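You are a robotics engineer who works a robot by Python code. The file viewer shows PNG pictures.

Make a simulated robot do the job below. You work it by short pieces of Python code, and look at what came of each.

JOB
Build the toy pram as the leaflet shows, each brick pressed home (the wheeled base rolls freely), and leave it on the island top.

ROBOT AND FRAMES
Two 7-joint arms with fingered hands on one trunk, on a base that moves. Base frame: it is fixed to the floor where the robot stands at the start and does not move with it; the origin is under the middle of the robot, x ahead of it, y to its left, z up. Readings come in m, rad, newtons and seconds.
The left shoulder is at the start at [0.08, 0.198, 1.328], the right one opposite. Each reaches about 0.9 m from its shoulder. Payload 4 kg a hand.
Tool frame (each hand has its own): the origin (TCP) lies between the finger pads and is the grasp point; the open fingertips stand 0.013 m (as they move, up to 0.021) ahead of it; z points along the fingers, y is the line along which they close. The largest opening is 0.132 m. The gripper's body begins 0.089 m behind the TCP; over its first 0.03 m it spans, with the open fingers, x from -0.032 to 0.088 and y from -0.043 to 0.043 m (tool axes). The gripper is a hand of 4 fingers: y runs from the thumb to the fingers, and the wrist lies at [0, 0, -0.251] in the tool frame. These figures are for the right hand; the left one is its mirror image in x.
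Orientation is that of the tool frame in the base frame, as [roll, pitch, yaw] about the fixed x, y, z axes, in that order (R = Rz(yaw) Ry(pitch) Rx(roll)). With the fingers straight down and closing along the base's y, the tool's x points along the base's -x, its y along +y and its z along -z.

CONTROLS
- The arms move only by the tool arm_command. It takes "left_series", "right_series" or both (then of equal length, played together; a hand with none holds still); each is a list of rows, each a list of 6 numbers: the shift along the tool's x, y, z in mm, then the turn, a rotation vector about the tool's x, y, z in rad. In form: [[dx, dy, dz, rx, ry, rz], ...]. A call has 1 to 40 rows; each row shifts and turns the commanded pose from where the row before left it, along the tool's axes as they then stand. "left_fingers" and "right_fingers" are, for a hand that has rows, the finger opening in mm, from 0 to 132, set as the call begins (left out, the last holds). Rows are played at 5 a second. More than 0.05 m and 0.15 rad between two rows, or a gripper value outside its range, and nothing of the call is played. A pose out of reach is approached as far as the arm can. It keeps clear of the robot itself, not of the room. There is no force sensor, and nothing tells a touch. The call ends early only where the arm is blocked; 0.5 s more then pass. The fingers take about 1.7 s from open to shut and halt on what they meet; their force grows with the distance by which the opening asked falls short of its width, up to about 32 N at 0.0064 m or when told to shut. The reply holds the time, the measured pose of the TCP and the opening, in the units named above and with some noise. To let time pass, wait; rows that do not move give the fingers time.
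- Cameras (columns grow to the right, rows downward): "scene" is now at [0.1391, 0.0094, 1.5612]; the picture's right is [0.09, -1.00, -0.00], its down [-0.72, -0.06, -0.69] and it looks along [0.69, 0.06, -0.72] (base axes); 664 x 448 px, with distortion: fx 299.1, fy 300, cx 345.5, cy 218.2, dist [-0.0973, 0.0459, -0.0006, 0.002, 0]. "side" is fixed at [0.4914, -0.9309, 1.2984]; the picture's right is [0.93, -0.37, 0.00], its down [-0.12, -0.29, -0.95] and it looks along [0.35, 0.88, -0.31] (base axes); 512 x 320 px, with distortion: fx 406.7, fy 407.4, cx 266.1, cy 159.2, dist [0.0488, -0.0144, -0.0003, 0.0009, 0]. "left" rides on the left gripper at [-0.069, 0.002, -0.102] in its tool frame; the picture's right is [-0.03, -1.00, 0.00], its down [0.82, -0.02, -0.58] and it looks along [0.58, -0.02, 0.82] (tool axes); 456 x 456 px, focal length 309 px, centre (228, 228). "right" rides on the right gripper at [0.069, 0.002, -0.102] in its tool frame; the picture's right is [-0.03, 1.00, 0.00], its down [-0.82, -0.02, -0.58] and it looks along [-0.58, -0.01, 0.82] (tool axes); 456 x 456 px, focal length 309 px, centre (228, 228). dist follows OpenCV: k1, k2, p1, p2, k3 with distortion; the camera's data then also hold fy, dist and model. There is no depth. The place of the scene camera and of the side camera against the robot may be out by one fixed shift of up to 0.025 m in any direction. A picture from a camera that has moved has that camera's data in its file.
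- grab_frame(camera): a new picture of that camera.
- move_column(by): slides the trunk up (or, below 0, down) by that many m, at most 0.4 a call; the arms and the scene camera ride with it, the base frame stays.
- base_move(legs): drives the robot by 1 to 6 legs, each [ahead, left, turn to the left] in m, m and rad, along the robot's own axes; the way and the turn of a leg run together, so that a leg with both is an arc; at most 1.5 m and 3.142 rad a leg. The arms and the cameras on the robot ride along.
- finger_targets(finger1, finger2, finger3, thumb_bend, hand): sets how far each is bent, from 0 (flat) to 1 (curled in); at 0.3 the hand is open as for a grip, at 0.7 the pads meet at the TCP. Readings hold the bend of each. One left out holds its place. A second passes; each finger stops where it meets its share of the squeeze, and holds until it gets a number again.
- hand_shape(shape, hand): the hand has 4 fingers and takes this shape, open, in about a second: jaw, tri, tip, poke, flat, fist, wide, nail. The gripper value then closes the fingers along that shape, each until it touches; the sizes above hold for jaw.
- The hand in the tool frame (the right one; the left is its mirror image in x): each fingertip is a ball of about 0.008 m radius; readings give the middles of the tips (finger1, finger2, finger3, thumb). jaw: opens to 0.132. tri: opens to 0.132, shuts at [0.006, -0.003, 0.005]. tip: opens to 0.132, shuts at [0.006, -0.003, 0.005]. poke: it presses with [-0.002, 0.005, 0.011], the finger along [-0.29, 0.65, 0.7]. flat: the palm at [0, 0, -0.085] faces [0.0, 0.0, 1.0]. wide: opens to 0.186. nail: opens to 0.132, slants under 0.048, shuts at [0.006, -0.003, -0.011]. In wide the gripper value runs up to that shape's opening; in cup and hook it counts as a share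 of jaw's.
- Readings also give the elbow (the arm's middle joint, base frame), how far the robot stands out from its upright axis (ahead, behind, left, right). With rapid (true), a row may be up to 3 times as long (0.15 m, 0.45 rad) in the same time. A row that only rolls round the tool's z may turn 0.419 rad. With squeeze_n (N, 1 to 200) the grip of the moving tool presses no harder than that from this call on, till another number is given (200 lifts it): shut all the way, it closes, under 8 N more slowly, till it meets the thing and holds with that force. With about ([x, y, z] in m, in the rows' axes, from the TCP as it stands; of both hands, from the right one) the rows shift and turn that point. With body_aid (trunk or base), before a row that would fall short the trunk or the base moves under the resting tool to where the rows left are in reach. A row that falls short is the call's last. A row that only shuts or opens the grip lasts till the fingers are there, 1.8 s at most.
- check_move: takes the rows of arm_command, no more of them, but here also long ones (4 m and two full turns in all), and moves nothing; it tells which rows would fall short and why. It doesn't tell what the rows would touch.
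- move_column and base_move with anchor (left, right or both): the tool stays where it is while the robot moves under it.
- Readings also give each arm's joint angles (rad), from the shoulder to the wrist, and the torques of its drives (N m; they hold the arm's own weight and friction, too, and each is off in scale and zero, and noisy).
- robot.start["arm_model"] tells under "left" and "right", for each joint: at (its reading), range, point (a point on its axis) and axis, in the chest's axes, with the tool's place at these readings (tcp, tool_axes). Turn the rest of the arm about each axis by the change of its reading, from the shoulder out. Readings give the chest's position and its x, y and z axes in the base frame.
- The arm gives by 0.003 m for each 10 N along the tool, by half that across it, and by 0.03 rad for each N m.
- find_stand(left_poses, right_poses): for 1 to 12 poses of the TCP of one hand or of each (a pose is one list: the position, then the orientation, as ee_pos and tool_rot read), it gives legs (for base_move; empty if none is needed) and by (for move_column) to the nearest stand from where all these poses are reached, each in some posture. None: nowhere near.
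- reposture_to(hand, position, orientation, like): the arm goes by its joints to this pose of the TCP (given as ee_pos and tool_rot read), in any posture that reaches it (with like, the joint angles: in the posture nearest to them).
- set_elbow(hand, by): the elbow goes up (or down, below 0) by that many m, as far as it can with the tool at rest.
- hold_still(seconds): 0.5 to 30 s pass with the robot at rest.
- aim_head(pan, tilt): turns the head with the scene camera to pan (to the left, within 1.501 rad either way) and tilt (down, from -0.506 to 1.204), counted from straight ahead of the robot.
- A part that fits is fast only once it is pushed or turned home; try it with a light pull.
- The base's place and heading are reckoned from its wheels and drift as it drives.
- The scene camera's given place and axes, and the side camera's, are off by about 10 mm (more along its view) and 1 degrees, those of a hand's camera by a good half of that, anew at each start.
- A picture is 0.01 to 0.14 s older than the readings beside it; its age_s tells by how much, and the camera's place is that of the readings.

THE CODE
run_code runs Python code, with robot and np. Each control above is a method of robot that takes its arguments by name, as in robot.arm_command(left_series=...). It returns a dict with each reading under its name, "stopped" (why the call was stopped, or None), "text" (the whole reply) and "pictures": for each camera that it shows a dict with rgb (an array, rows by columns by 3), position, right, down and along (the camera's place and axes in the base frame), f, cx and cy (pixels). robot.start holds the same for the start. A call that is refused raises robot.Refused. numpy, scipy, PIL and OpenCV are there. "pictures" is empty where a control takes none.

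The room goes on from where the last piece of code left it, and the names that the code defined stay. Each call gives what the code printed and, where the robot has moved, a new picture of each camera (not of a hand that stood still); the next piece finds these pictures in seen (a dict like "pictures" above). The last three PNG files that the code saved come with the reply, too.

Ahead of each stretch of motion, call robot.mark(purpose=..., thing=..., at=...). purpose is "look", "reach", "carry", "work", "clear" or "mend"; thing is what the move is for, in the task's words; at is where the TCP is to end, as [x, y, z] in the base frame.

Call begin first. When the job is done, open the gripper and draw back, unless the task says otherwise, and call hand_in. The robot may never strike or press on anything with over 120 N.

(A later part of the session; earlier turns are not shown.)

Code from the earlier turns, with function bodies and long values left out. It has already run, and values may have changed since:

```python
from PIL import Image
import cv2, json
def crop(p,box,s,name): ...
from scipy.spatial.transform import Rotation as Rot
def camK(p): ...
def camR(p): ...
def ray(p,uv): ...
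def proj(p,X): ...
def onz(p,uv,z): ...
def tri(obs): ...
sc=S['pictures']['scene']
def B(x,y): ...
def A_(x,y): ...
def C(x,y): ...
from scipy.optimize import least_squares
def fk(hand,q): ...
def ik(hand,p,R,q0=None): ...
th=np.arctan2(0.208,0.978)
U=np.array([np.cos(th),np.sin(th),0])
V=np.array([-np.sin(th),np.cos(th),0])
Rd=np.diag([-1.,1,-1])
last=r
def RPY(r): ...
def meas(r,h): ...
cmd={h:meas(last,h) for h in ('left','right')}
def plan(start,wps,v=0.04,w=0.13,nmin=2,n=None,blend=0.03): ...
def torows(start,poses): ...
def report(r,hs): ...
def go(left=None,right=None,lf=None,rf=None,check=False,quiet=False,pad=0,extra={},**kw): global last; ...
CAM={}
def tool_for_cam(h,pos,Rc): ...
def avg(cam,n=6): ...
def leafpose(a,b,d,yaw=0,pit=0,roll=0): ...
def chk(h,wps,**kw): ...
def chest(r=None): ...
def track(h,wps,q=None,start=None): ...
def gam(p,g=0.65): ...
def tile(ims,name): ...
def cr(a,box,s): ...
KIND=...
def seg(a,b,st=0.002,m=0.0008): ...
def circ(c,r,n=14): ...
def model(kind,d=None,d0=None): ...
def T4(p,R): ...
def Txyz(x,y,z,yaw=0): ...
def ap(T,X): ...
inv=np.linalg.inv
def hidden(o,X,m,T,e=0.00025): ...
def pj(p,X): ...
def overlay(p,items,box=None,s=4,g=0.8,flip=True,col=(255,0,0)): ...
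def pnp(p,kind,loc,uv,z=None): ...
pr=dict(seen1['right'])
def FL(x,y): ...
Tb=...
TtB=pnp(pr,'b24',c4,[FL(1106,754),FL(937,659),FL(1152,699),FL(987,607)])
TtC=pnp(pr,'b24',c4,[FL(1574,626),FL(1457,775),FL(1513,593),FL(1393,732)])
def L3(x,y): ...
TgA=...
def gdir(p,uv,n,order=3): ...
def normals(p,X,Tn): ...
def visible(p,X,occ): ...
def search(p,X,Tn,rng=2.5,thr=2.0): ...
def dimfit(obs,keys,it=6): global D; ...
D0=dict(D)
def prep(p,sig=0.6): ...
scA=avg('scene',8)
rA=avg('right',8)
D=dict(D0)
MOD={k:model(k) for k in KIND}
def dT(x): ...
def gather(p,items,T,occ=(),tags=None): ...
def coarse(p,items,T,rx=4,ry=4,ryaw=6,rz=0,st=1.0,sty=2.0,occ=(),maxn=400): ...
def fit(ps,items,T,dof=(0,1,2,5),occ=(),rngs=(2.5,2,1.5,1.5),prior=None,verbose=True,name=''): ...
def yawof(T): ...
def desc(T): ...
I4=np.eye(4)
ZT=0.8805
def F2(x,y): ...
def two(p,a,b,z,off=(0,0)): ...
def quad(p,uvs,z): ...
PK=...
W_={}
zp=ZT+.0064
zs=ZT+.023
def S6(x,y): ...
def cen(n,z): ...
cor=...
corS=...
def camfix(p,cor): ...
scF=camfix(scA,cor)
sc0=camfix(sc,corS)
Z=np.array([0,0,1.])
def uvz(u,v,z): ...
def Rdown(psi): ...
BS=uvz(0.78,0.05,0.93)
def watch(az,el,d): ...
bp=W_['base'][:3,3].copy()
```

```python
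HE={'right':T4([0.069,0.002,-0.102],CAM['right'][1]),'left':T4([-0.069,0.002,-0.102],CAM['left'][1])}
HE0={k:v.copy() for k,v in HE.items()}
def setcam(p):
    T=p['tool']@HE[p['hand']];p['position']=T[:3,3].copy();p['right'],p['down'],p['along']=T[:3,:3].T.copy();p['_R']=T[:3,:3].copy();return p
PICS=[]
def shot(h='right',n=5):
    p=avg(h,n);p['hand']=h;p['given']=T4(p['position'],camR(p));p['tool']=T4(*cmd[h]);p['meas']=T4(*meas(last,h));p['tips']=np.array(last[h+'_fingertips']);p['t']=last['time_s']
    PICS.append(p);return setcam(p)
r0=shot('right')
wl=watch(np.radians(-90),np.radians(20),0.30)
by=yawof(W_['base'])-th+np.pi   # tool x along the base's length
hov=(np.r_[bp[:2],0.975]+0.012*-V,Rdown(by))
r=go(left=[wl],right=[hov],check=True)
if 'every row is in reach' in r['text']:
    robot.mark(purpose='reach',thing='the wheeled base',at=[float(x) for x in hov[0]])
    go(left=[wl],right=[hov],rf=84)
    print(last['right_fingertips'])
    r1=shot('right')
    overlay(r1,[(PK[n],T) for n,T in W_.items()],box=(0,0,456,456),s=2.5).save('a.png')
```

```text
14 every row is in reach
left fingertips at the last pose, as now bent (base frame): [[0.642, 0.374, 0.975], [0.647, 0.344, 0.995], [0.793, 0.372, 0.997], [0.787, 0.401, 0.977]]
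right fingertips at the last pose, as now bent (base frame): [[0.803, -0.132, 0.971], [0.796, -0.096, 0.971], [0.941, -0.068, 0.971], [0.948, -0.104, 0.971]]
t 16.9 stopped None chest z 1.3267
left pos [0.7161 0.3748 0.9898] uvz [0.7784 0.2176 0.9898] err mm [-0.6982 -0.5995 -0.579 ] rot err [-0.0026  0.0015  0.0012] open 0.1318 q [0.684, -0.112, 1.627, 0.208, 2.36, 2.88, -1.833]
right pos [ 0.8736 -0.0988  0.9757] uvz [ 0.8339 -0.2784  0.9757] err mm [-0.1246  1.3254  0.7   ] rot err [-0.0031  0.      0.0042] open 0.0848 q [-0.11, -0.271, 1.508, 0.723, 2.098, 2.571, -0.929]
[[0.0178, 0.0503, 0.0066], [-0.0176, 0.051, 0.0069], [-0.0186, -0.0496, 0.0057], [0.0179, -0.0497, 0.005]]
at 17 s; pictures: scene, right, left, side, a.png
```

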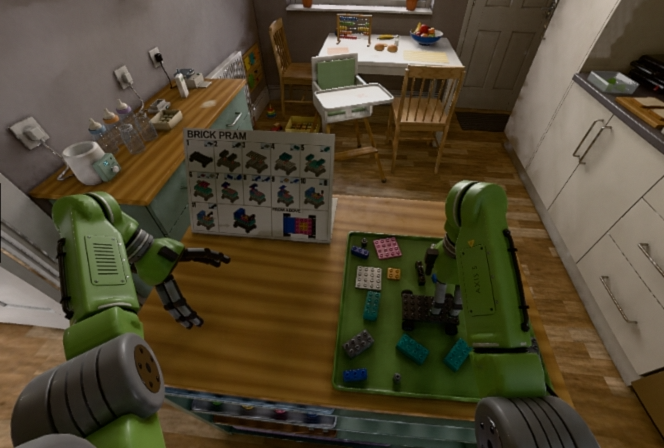

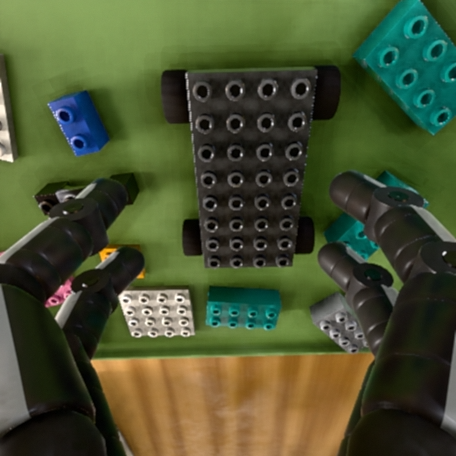

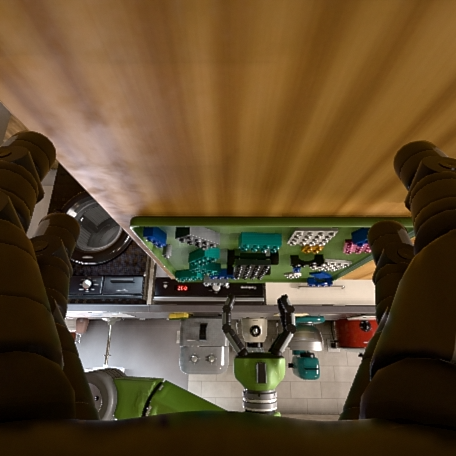

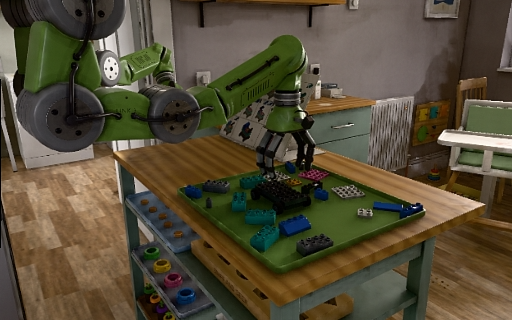

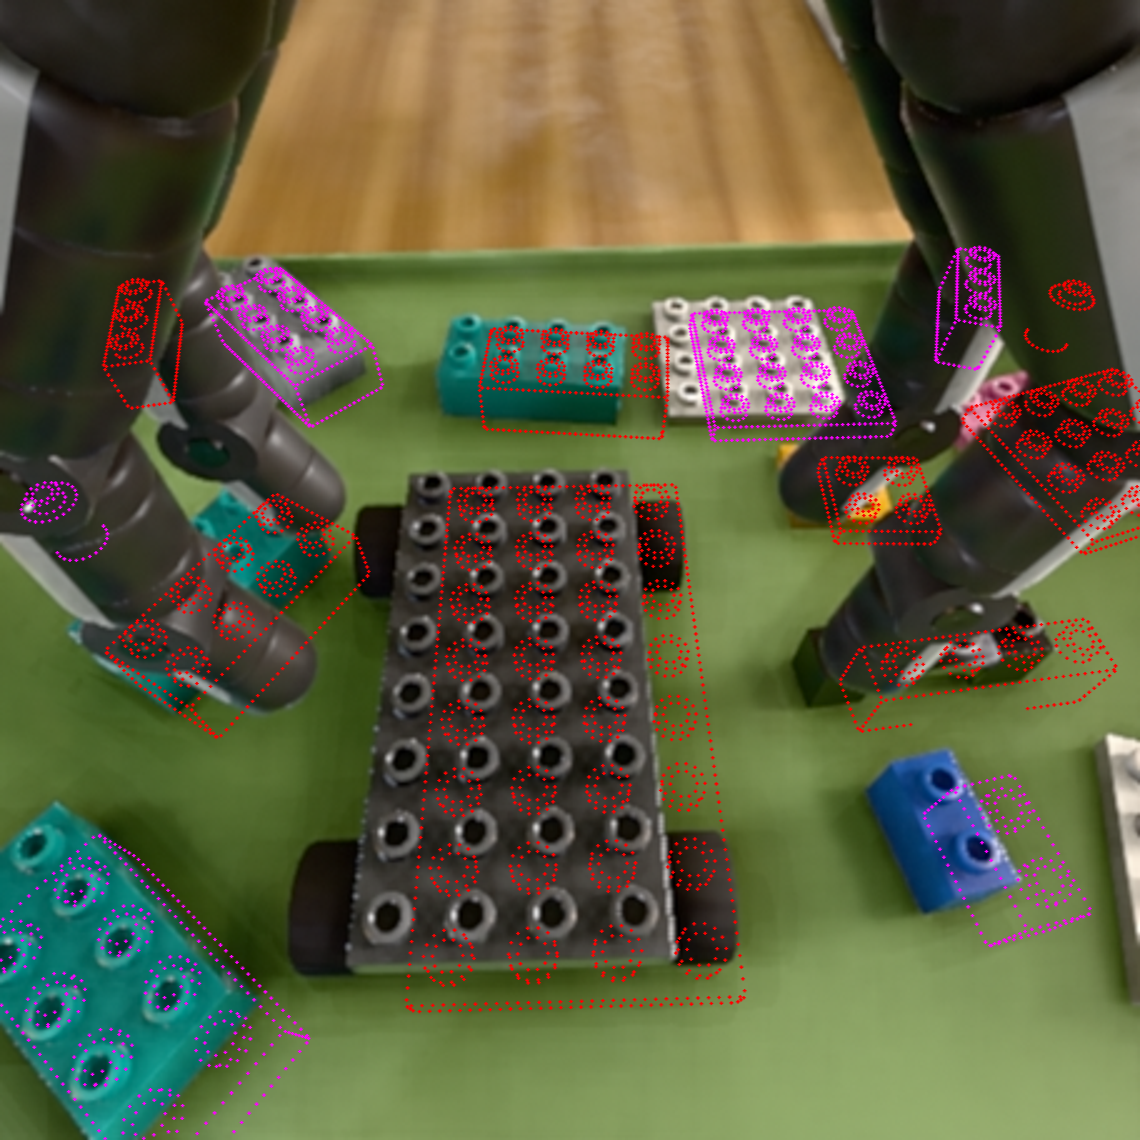

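```python
hz=D['Hb']+D['hs']
# base local +x points to -v (toward the camera); local +y to +u
Tb1=pnp(r1,'base',[(.056,-.024,hz),(.056,.024,hz),(-.056,-.024,hz),(-.056,.024,hz)],[F2(387,917),F2(634,910),F2(431,484),F2(603,480)])
Tb1=fit(r1,[('base',I4)],Tb1,name='base r1')
Tb0=fit(r0,[('base',I4)],coarse(r0,[('base',I4)],W_['base'],rz=3),name='base r0')
def tipsil(tip,o,r=0.008):
    """silhouette of the distal half of a fingertip ball, tool frame"""
    d=tip-o;L=np.linalg.norm(d);d/=L;ax=np.array([0,-np.sign(tip[1])*0.5,0.85]);e1=ax-d*(ax@d);e1/=np.linalg.norm(e1);e2=np.cross(d,e1)
    a=np.radians(np.linspace(-75,75,16));rr=r*np.sqrt(1-(r/L)**2);c=tip-d*r*r/L
    return c+rr*(np.cos(a)[:,None]*e1+np.sin(a)[:,None]*e2),-np.sin(a)[:,None]*e1+np.cos(a)[:,None]*e2
def showtips(p,s=3,box=(0,100,456,340)):
    im=np.array(cr(gam(p,.6),box,s))
    for t in p['tips']:
        X,_=tipsil(t,HE[p['hand']][:3,3])
        for u,v in pj(p,ap(p['tool'],X)): cv2.circle(im,(int((u+.5-box[0])*s),int((v+.5-box[1])*s)),1,(255,0,0),-1)
    return Image.fromarray(im[::-1,::-1])
showtips(r1,3.5).save('a.png');showtips(r0,3.5).save('b.png')
```

```text
pnp [ 0.8575 -0.0836  0.9023  4.9072] 0.1251512132815706
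base r1 xyz [858.  -83.6 902.5] rpy [  0.    0.  -79.1] n 1262 rms 0.45 found 0.95
base r0 xyz [872.3 -89.2 901.9] rpy [  0.    0.  -79.1] n 1272 rms 0.47 found 0.91
at 17 s; pictures: a.png, b.png
```

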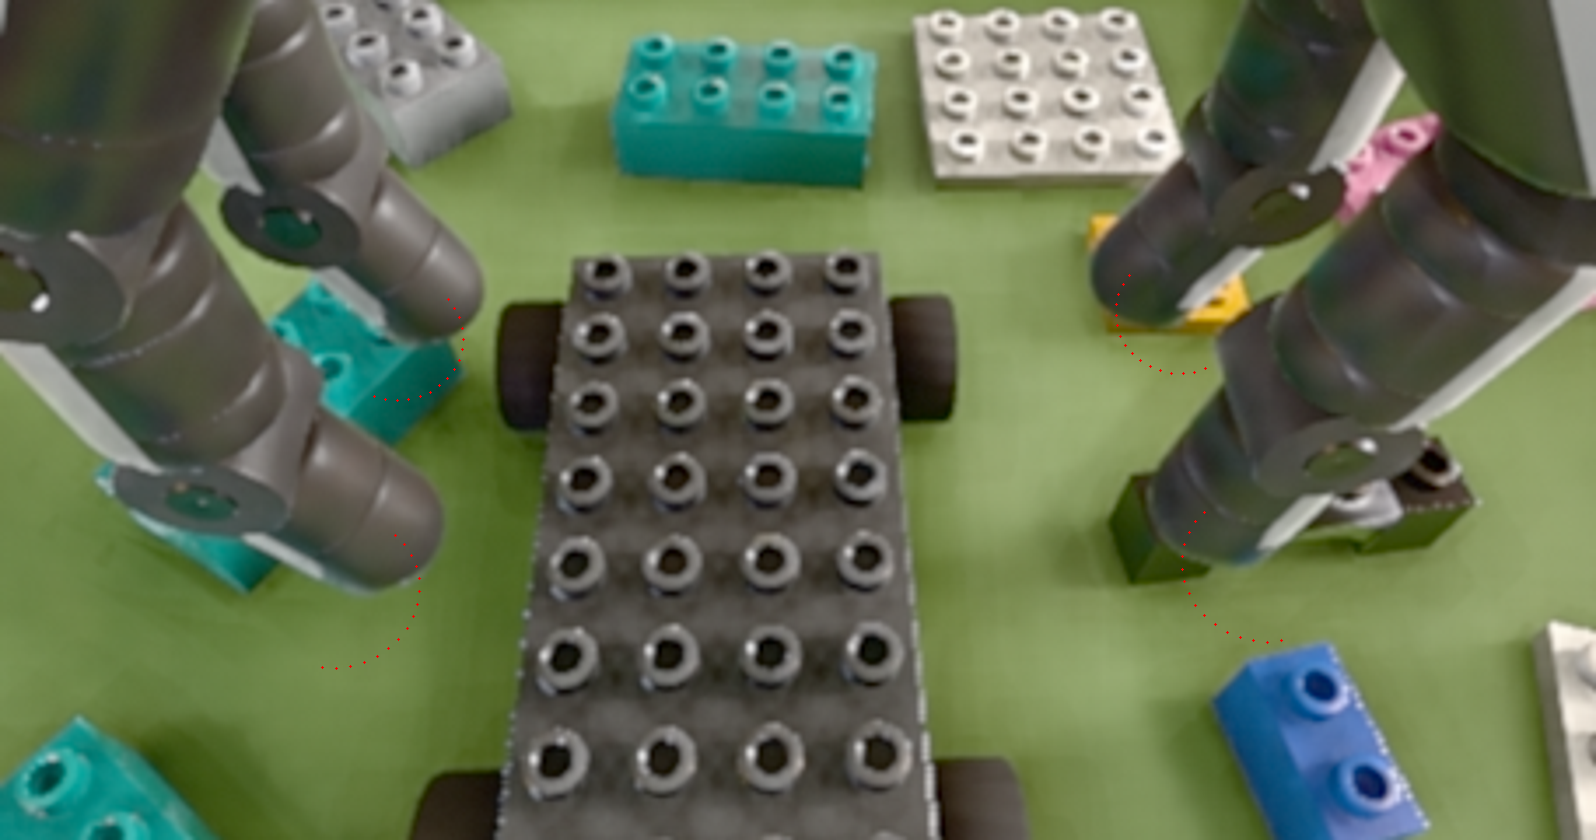

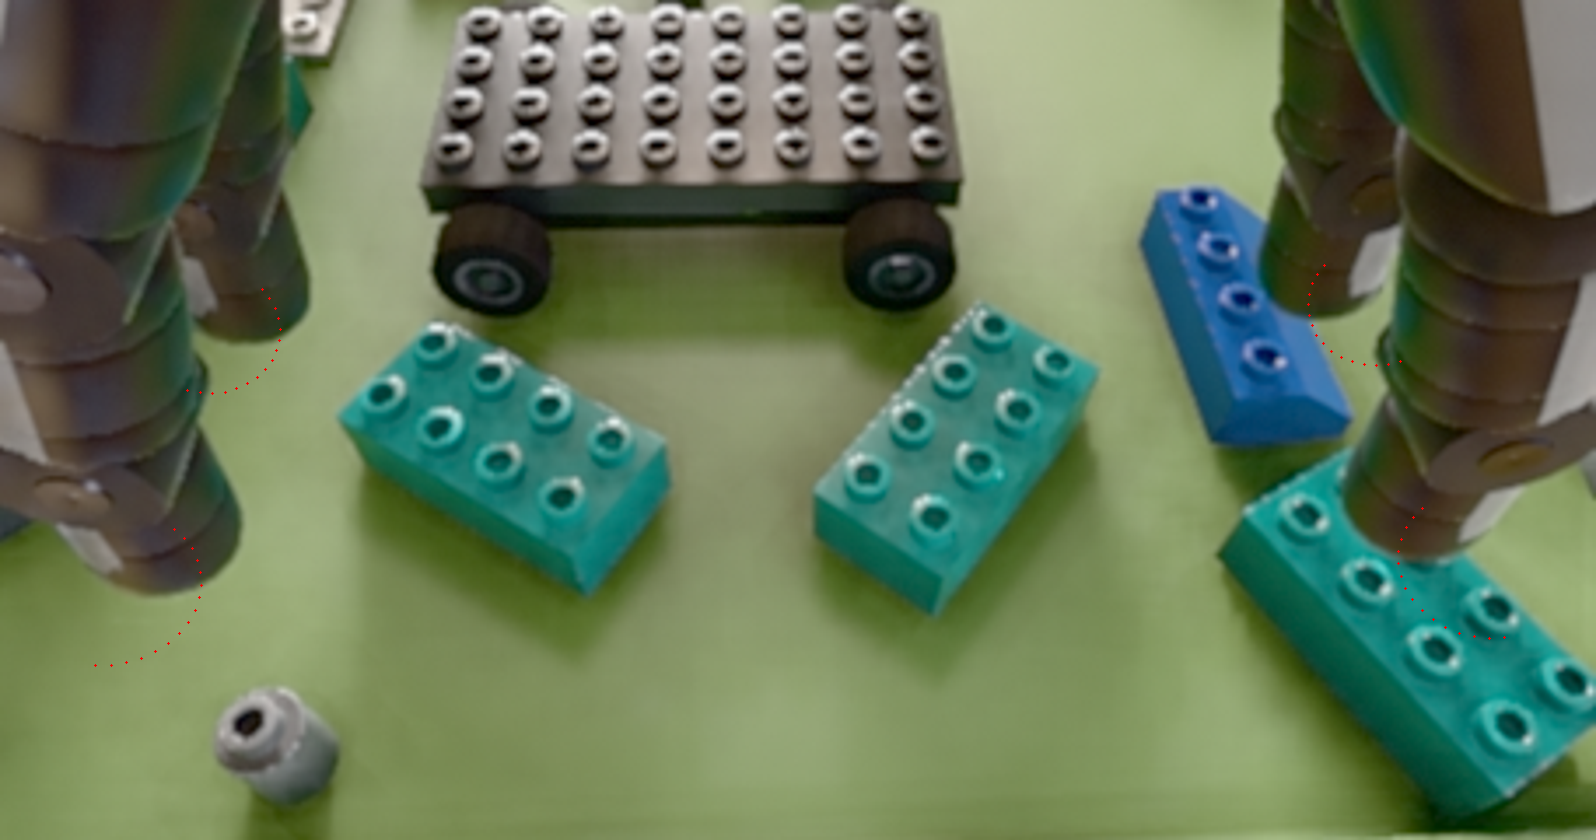

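```python
Ra,Rb=r0['tool'][:3,:3],r1['tool'][:3,:3]
d=np.linalg.solve((Ra-Rb)[:2,:2],(Tb1-Tb0)[:2,3]);print(d)
HE['right'][:2,3]+=d
for p in (r0,r1): setcam(p)
sh=fit(r0,[('base',I4)],Txyz(*(Ra[:,:2]@d))@Tb0)[:3,3]-W_['base'][:3,3];print(sh)
for n in W_: W_[n]=W_[n].copy();W_[n][:2,3]+=sh[:2]
def fmask(p,r=0.013):
    """rough mask of the fingers"""
    m=np.zeros(p['rgb'].shape[:2],np.uint8);sx=1 if p['hand']=='right' else -1
    for t in p['tips']:
        s=np.sign(t[1]) if abs(t[1])>0.003 else 1;a=abs(t[1])
        ch=np.array([t,[t[0],s*(a+0.014*min(1,(0.09-a)/0.04)),t[2]-0.016],[t[0],s*(0.046+a*0.42),-0.045],[t[0],s*0.04,-0.085]])
        for k,(A,B_) in enumerate(zip(ch[:-1],ch[1:])):
            for f in np.linspace(0,1,10):
                X=ap(p['tool'],(A+(B_-A)*f)[None]);dep=((X-p['position'])@p['_R'])[0,2];u,v=pj(p,X)[0]
                rr=(0.0095+0.003*f if k==0 else r);cv2.circle(m,(int(u),int(v)),int(rr*p['f']/dep*1.08),1,-1)
    m[405:]=1
    p['mask']=m>0
def bundle(views,it=3,tipw=1.0,hand='right',freeP=False):
    """views: [(pic,[names])]"""
    global ZT
    names=sorted({n for p,ns in views for n in ns})
    for _ in range(it):
        dat=[];tp=[]
        for i,(p,ns) in enumerate(views):
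            setcam(p)
            for n in ns:
                X,Tn=gather(p,[(PK[n],I4)],W_[n],[(PK[m],W_[m]) for m in W_ if m!=n and np.linalg.norm(W_[m][:3,3]-W_[n][:3,3])<.11])
                if len(X)>10: dat.append((i,n,X)+search(p,ap(W_[n],X),Tn@W_[n][:3,:3].T,2))
            for t in p['tips']:
                X,Tn=tipsil(t,HE[hand][:3,3]);tp.append((i,X)+search(p,ap(p['tool'],X),Tn@p['tool'][:3,:3].T,5))
        def un(x):
            H=T4(HE[hand][:3,3]+x[:3]*1e-3,Rot.from_rotvec(x[3:6]*.01).as_matrix()@HE[hand][:3,:3]);Wn={}
            for j,n in enumerate(names):
                y=x[9+3*j:][:3];Wn[n]=W_[n]@dT([y[0],y[1],x[7] if n=='base' else x[6],0,0,y[2]])
            dv=x[9+3*len(names):].reshape(-1,6)
            return H,Wn,dv
        def pc(p,Tc,X):
            Xc=ap(inv(Tc),X);return Xc[:,:2]/Xc[:,2:]*p['f']+227.5
        def f(x):
            H,Wn,dv=un(x);o=[];s=1+x[8]*0.01
            for i,n,X,q,nn,w in dat:
                p=views[i][0];o.append(((pc(p,p['tool']@dT(dv[i]-p.get('dv',0))@H,ap(Wn[n],X*s))-q)*nn).sum(1)*w)
            for i,X,q,nn,w in tp: o.append(((pc(views[i][0],H,X)-q)*nn).sum(1)*w*tipw*.3)
            e=np.concatenate(o);e=np.sign(e)*np.sqrt(.25*np.log1p(e*e/.25))
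            E=np.r_[(H[:3,3]-HE0[hand][:3,3])/.006,Rot.from_matrix(H[:3,:3]@HE0[hand][:3,:3].T).as_rotvec()/.01]
            return np.r_[e,(dv/[.6,.6,.6,.25,.25,.25]).ravel()*1.5,E*1.5,x[8]*(0.1 if freeP else 100)]
        x0=np.zeros(9+3*len(names)+6*len(views));x0[9+3*len(names):]=np.concatenate([p.get('dv',np.zeros(6)) for p,_ in views])
        r=least_squares(f,x0,max_nfev=15);H,Wn,dv=un(r.x)
        if freeP: print('scale %',r.x[8],'dz',r.x[6],'HE',H[:3,3]);return
        HE[hand]=H;ZT+=r.x[6]*1e-3;W_.update(Wn)
        for n in W_:
            if n!='base': W_[n][2,3]=ZT
        for (p,_),d in zip(views,dv): p['tool']=p['tool']@dT(d-p.get('dv',0));p['dv']=d;setcam(p)
    print('HE',HE[hand][:3,3]*1000,np.degrees(Rot.from_matrix(HE[hand][:3,:3]@HE0[hand][:3,:3].T).as_rotvec()),'ZT',ZT,'base',desc(W_['base']));print(dv)
for p in (r0,r1): fmask(p)
for n in ('tealA','w44a','greyA'):
    k=[(PK[n],I4)];W_[n]=fit(r1,k,coarse(r1,k,W_[n],5,5,6),dof=(0,1,5),name=n)
V0=(r0,['base','tealB','tealC','tealD','slope','cylB','pink','yel','karch','b12','w44b','tile','w22']);V1=(r1,['base','tealA','w44a','tealC','b12','greyA'])
for n in V0[1][1:]: W_[n]=fit(r0,[(PK[n],I4)],coarse(r0,[(PK[n],I4)],W_[n],2,2,2),dof=(0,1,5),verbose=False)
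W_['base']=fit(r0,[('base',I4)],W_['base'])
bundle([V0,V1]);bundle([V0,V1],freeP=True)
showtips(r1,3.5).save('a.png');showtips(r0,3.5).save('b.png')
q=dict(r1);q['rgb']=r1['rgb']*np.where(r1['mask'],0.6,1)[...,None]+r1['mask'][...,None]*np.array([40,0,0])
overlay(q,[(PK[n],T) for n,T in W_.items()],box=(0,0,456,456),s=2.5).save('c.png')
```

```text
[ 0.0107 -0.0024]
 xyz [862.3 -93.6 901.9] rpy [  0.    0.  -79.1] n 1272 rms 0.47 found 0.91
[-0.0089 -0.0053 -0.0014]
tealA xyz [840.3  36.5 880.5] rpy [   0.     0.  -175.5] n 415 rms 0.45 found 0.96
w44a xyz [915.8  63.2 880.5] rpy [  0.    0.  -78.8] n 664 rms 0.61 found 0.99
greyA xyz [741.1  43.  880.5] rpy [  0.    0.  -37.5] n 415 rms 0.48 found 0.86
 xyz [862.3 -93.6 901.9] rpy [  0.    0.  -79.1] n 1272 rms 0.46 found 0.91
HE [  79.9126    1.8015 -107.2229] [0.2143 0.0884 0.3036] ZT 0.8849121819388435 base xyz [861.4 -94.  907.2] rpy [  0.    0.  -79.3]
[[ 0.18   -0.2456 -0.2941  0.0548  0.036   0.1311]
 [-0.2467 -0.1793  0.2937 -0.0319 -0.0396 -0.0714]]
scale % -0.28908327292933494 dz 0.7402810148828068 HE [ 0.0798  0.0022 -0.1074]
at 17 s; pictures: a.png, b.png, c.png
```

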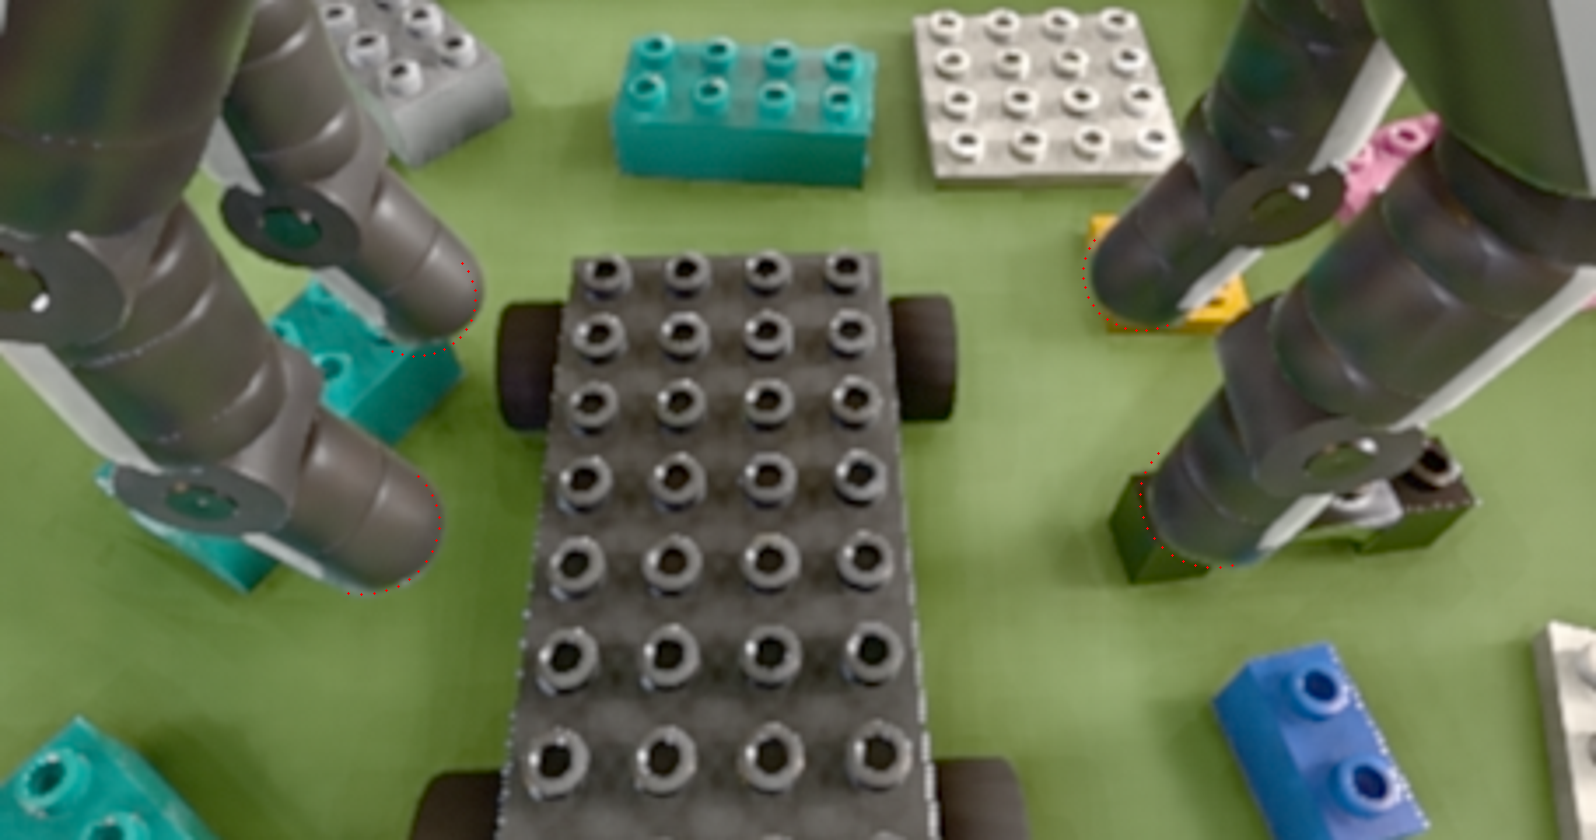

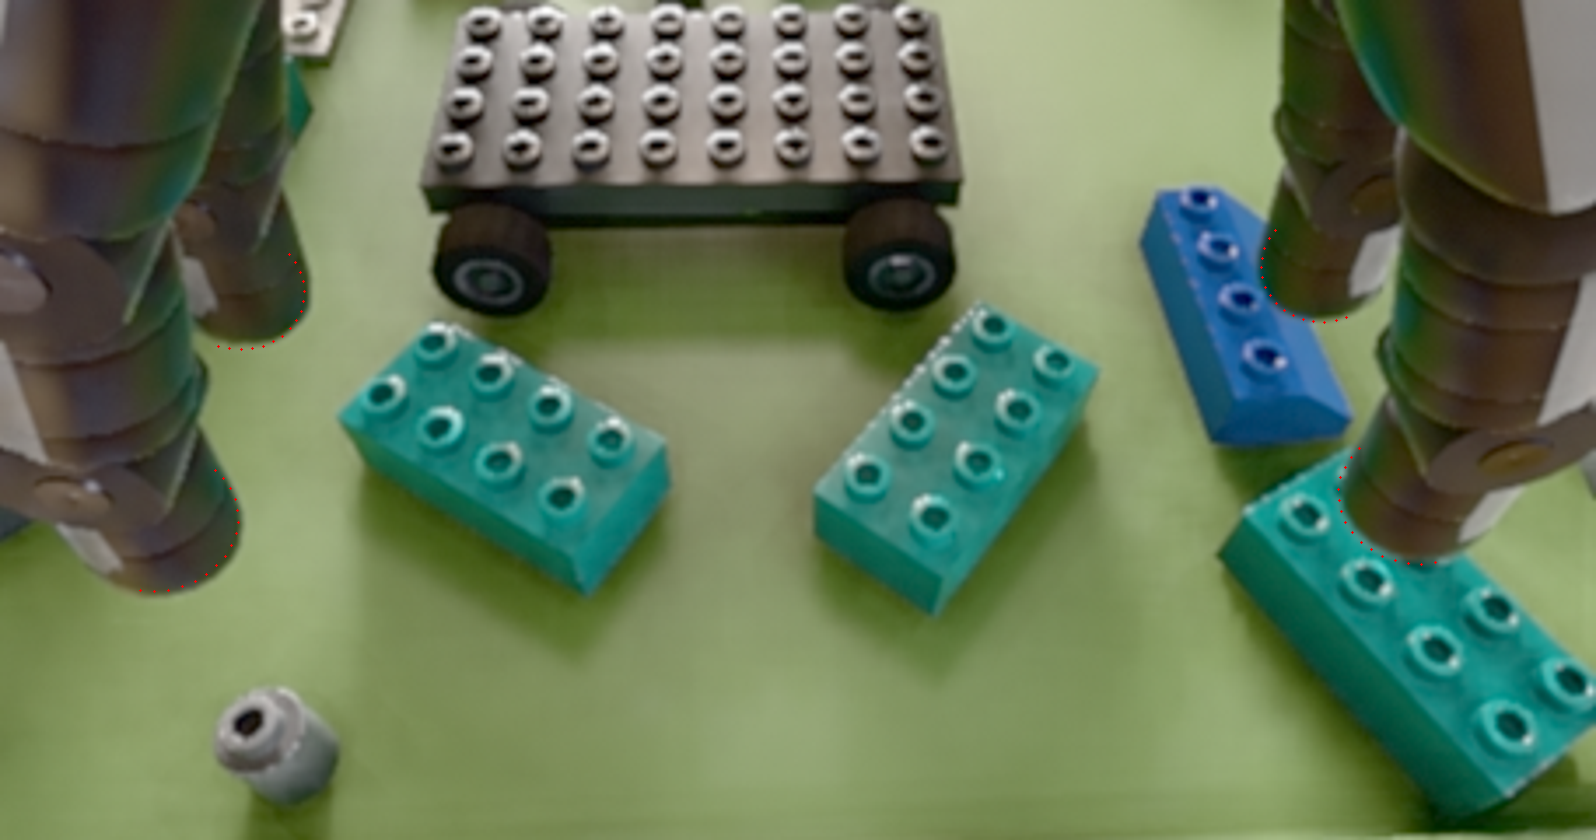

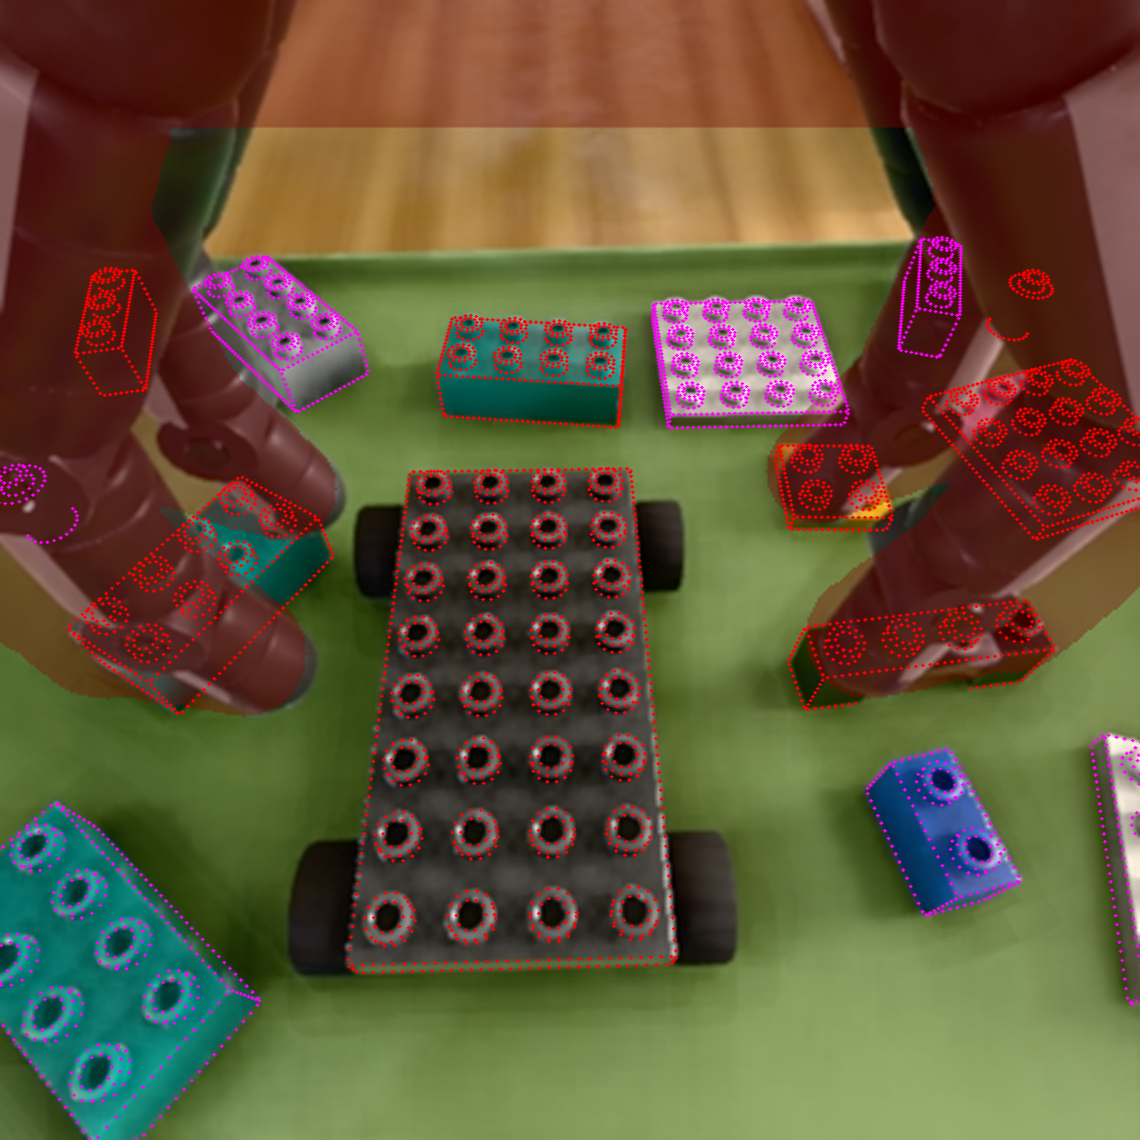

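```python
def boxdist(X,kind,T):
    L=ap(inv(T),X);nx,ny,_=KIND[kind];h=MOD[kind]['h'];hx=np.array([nx*.008,ny*.008])
    d=np.c_[np.abs(L[:,:2])-hx,L[:,2]-h];d1=np.linalg.norm(np.maximum(d,0),axis=1)+np.minimum(d.max(1),0)
    if kind=='cyl': d1=np.full(len(X),1.)
    for x,y,z0,z1,r in MOD[kind]['cyl']:
        e=np.c_[np.hypot(L[:,0]-x,L[:,1]-y)-r,L[:,2]-z1];d1=np.minimum(d1,np.linalg.norm(np.maximum(e,0),axis=1)+np.minimum(e.max(1),0))
    return d1
def fingerpts(op,xs=(0.018,-0.018)):
    P=[];Rr=[]
    for x in xs:
        for s in(1,-1):
            for l in (0,.007,.014,.021,.03):
                P.append([x,s*(op/2+.008+l*.6),.006-l*.8]);Rr.append(.008+l*.1)
    return np.array(P),np.array(Rr)
def clear(Tt,op,others,xs=(0.018,-0.018)):
    P,Rr=fingerpts(op,xs);X=ap(Tt,P);o=sorted((round(float((boxdist(X,k,T)-Rr).min()*1000),1),n) for n,(k,T) in others.items());return o[:3]
def tray(ex=()): return {n:(PK[n],T) for n,T in W_.items() if n not in ex}
def grip(val,h='right',**ex):
    global last
    last=robot.arm_command(**{h+'_series':[[0.]*6],h+'_fingers':float(val)},**ex);report(last,[h]);print(last[h+'_fingertips'],last[h+'_bend']);return last
def F(x): return [float(a) for a in x]
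Tb=W_['base'];by=yawof(Tb)-th+np.pi
g=(np.r_[Tb[:2,3],0.918],Rdown(by));print(clear(T4(*g),.084,tray()))
robot.mark(purpose='reach',thing='the wheeled base',at=F(g[0]))
go(right=[(g[0]+[0,0,0.025],g[1]),g],v=0.02,blend=0.01)
r2=shot();fmask(r2);fit(r2,[('base',I4)],Tb,name='before')
grip(55)
r3=shot();fmask(r3);Tb3=fit(r3,[('base',I4)],Tb,dof=range(6),name='gripped')
overlay(r3,[('base',Tb3)],box=(0,0,456,456),s=2.5).save('a.png')
```

```text
[(10.0, 'base'), (16.5, 'karch'), (20.4, 'tealB')]
t 18.9 stopped None chest z 1.3267
right pos [ 0.8601 -0.0953  0.9185] uvz [ 0.8215 -0.2721  0.9185] err mm [-1.3383 -1.318   0.5   ] rot err [-0.0031  0.      0.0082] open 0.0848 q [-0.131, -0.318, 1.33, 0.878, 2.215, 2.419, -0.791]
before xyz [862.3 -93.3 907.9] rpy [  0.    0.  -79.6] n 1248 rms 0.39 found 0.86
t 20.2 stopped None chest z 1.3267
right pos [ 0.8601 -0.0953  0.9183] uvz [ 0.8215 -0.2721  0.9183] err mm [-1.3383 -1.318   0.3   ] rot err [-0.0031  0.      0.0082] open 0.0574 q [-0.131, -0.318, 1.328, 0.878, 2.215, 2.419, -0.791]
[[0.0178, 0.037, 0.0052], [-0.0182, 0.0365, 0.005], [-0.0187, -0.0371, 0.0047], [0.0176, -0.0359, 0.0048]] [0.53, 0.53, 0.53, 0.52]
gripped xyz [861.6 -94.  908. ] rpy [  0.2   0.8 -79.7] n 1162 rms 0.48 found 0.60
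at 20 s; pictures: scene, right, side, a.png
```

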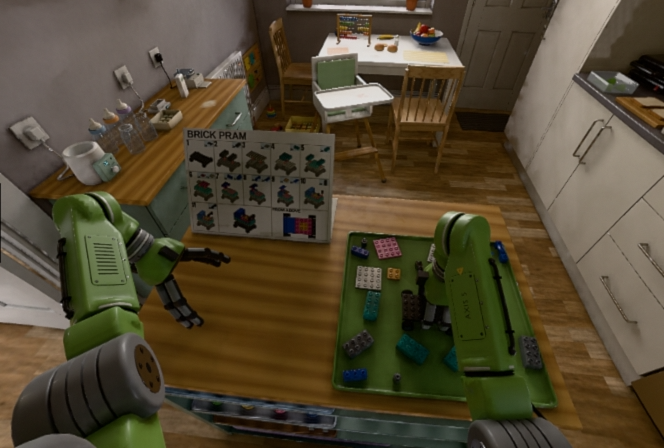

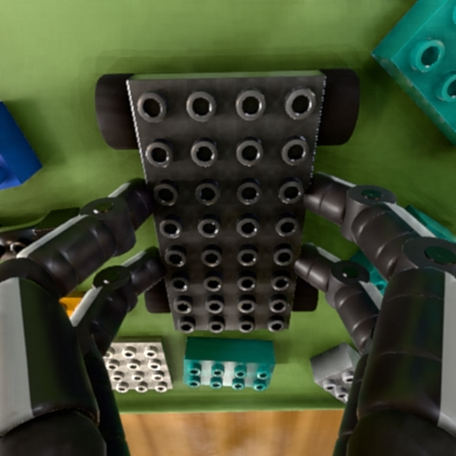

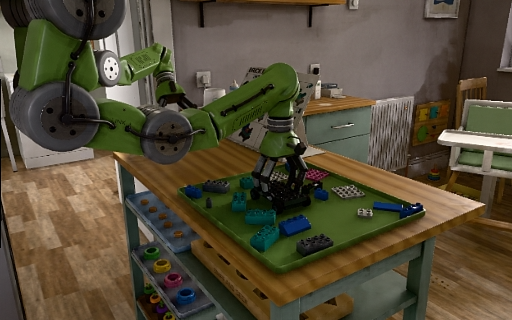

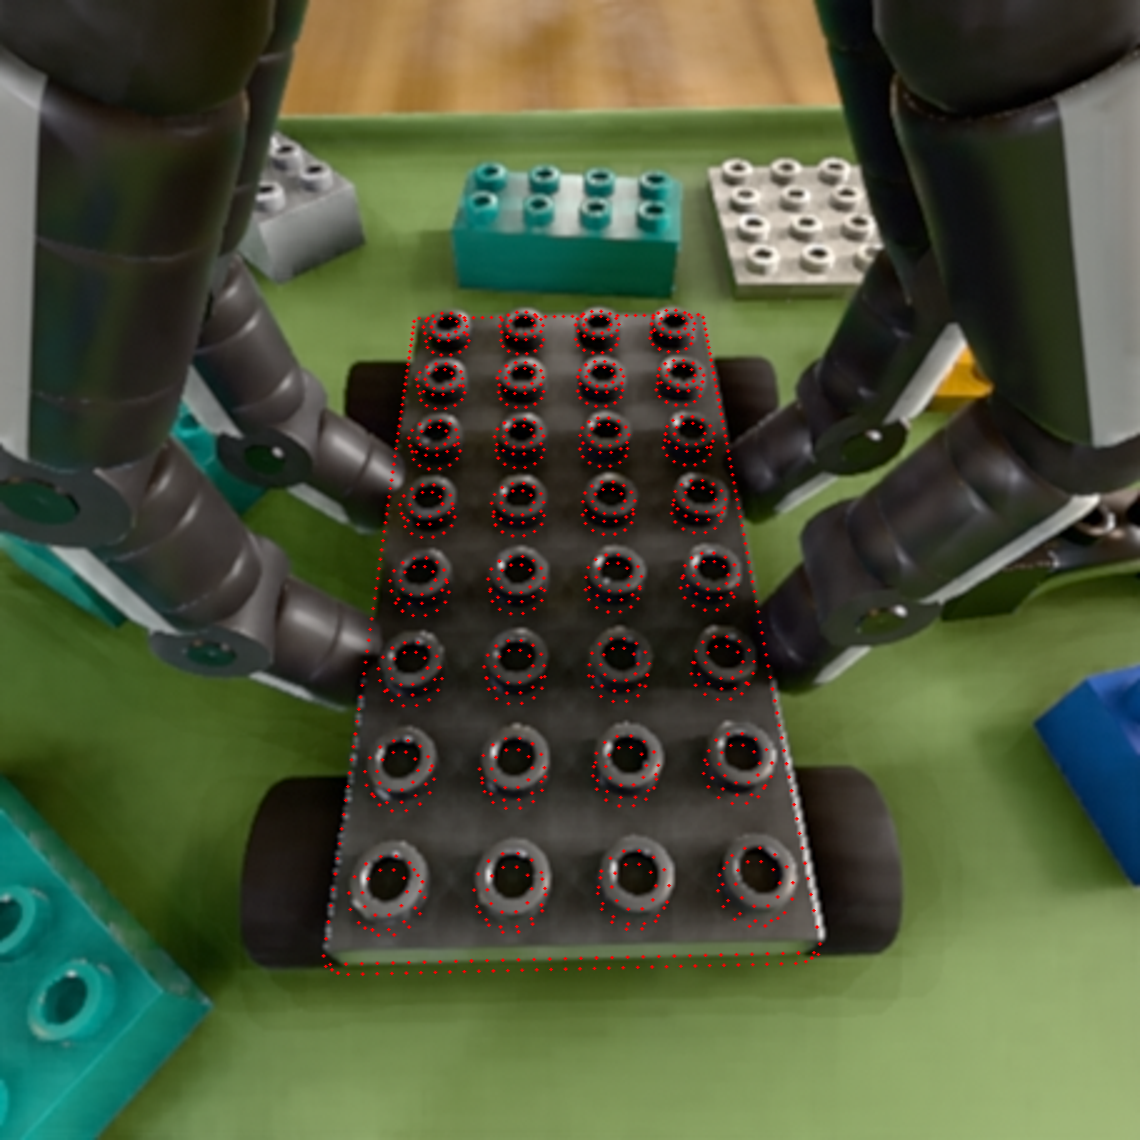

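```python
Tb3=fit(r3,[('base',I4)],coarse(r3,[('base',I4)],Tb,3,2,1,1,0.6,0.5),dof=range(6),name='gripped')
Tb2=fit(r2,[('base',I4)],coarse(r2,[('base',I4)],Tb,3,2,1,1,0.6,0.5),dof=range(6),name='before')
print(desc(inv(r3['tool'])@Tb3))
showtips(r3,4.5,(50,130,410,330)).save('a.png');showtips(r2,4.5,(50,130,410,330)).save('b.png')
lp=avg('left');cr(gam(lp,.7),(190,230,330,400),7).rotate(180).save('c.png')
```

```text
gripped xyz [861.8 -92.8 908.5] rpy [ -0.1   0.1 -79.8] n 1157 rms 0.38 found 0.86
before xyz [862.3 -93.3 907.9] rpy [ -0.   -0.  -79.6] n 1248 rms 0.39 found 0.86
xyz [-1.1 -0.6  9.5] rpy [179.9  -0.1   0.5]
at 20 s; pictures: a.png, b.png, c.png
```

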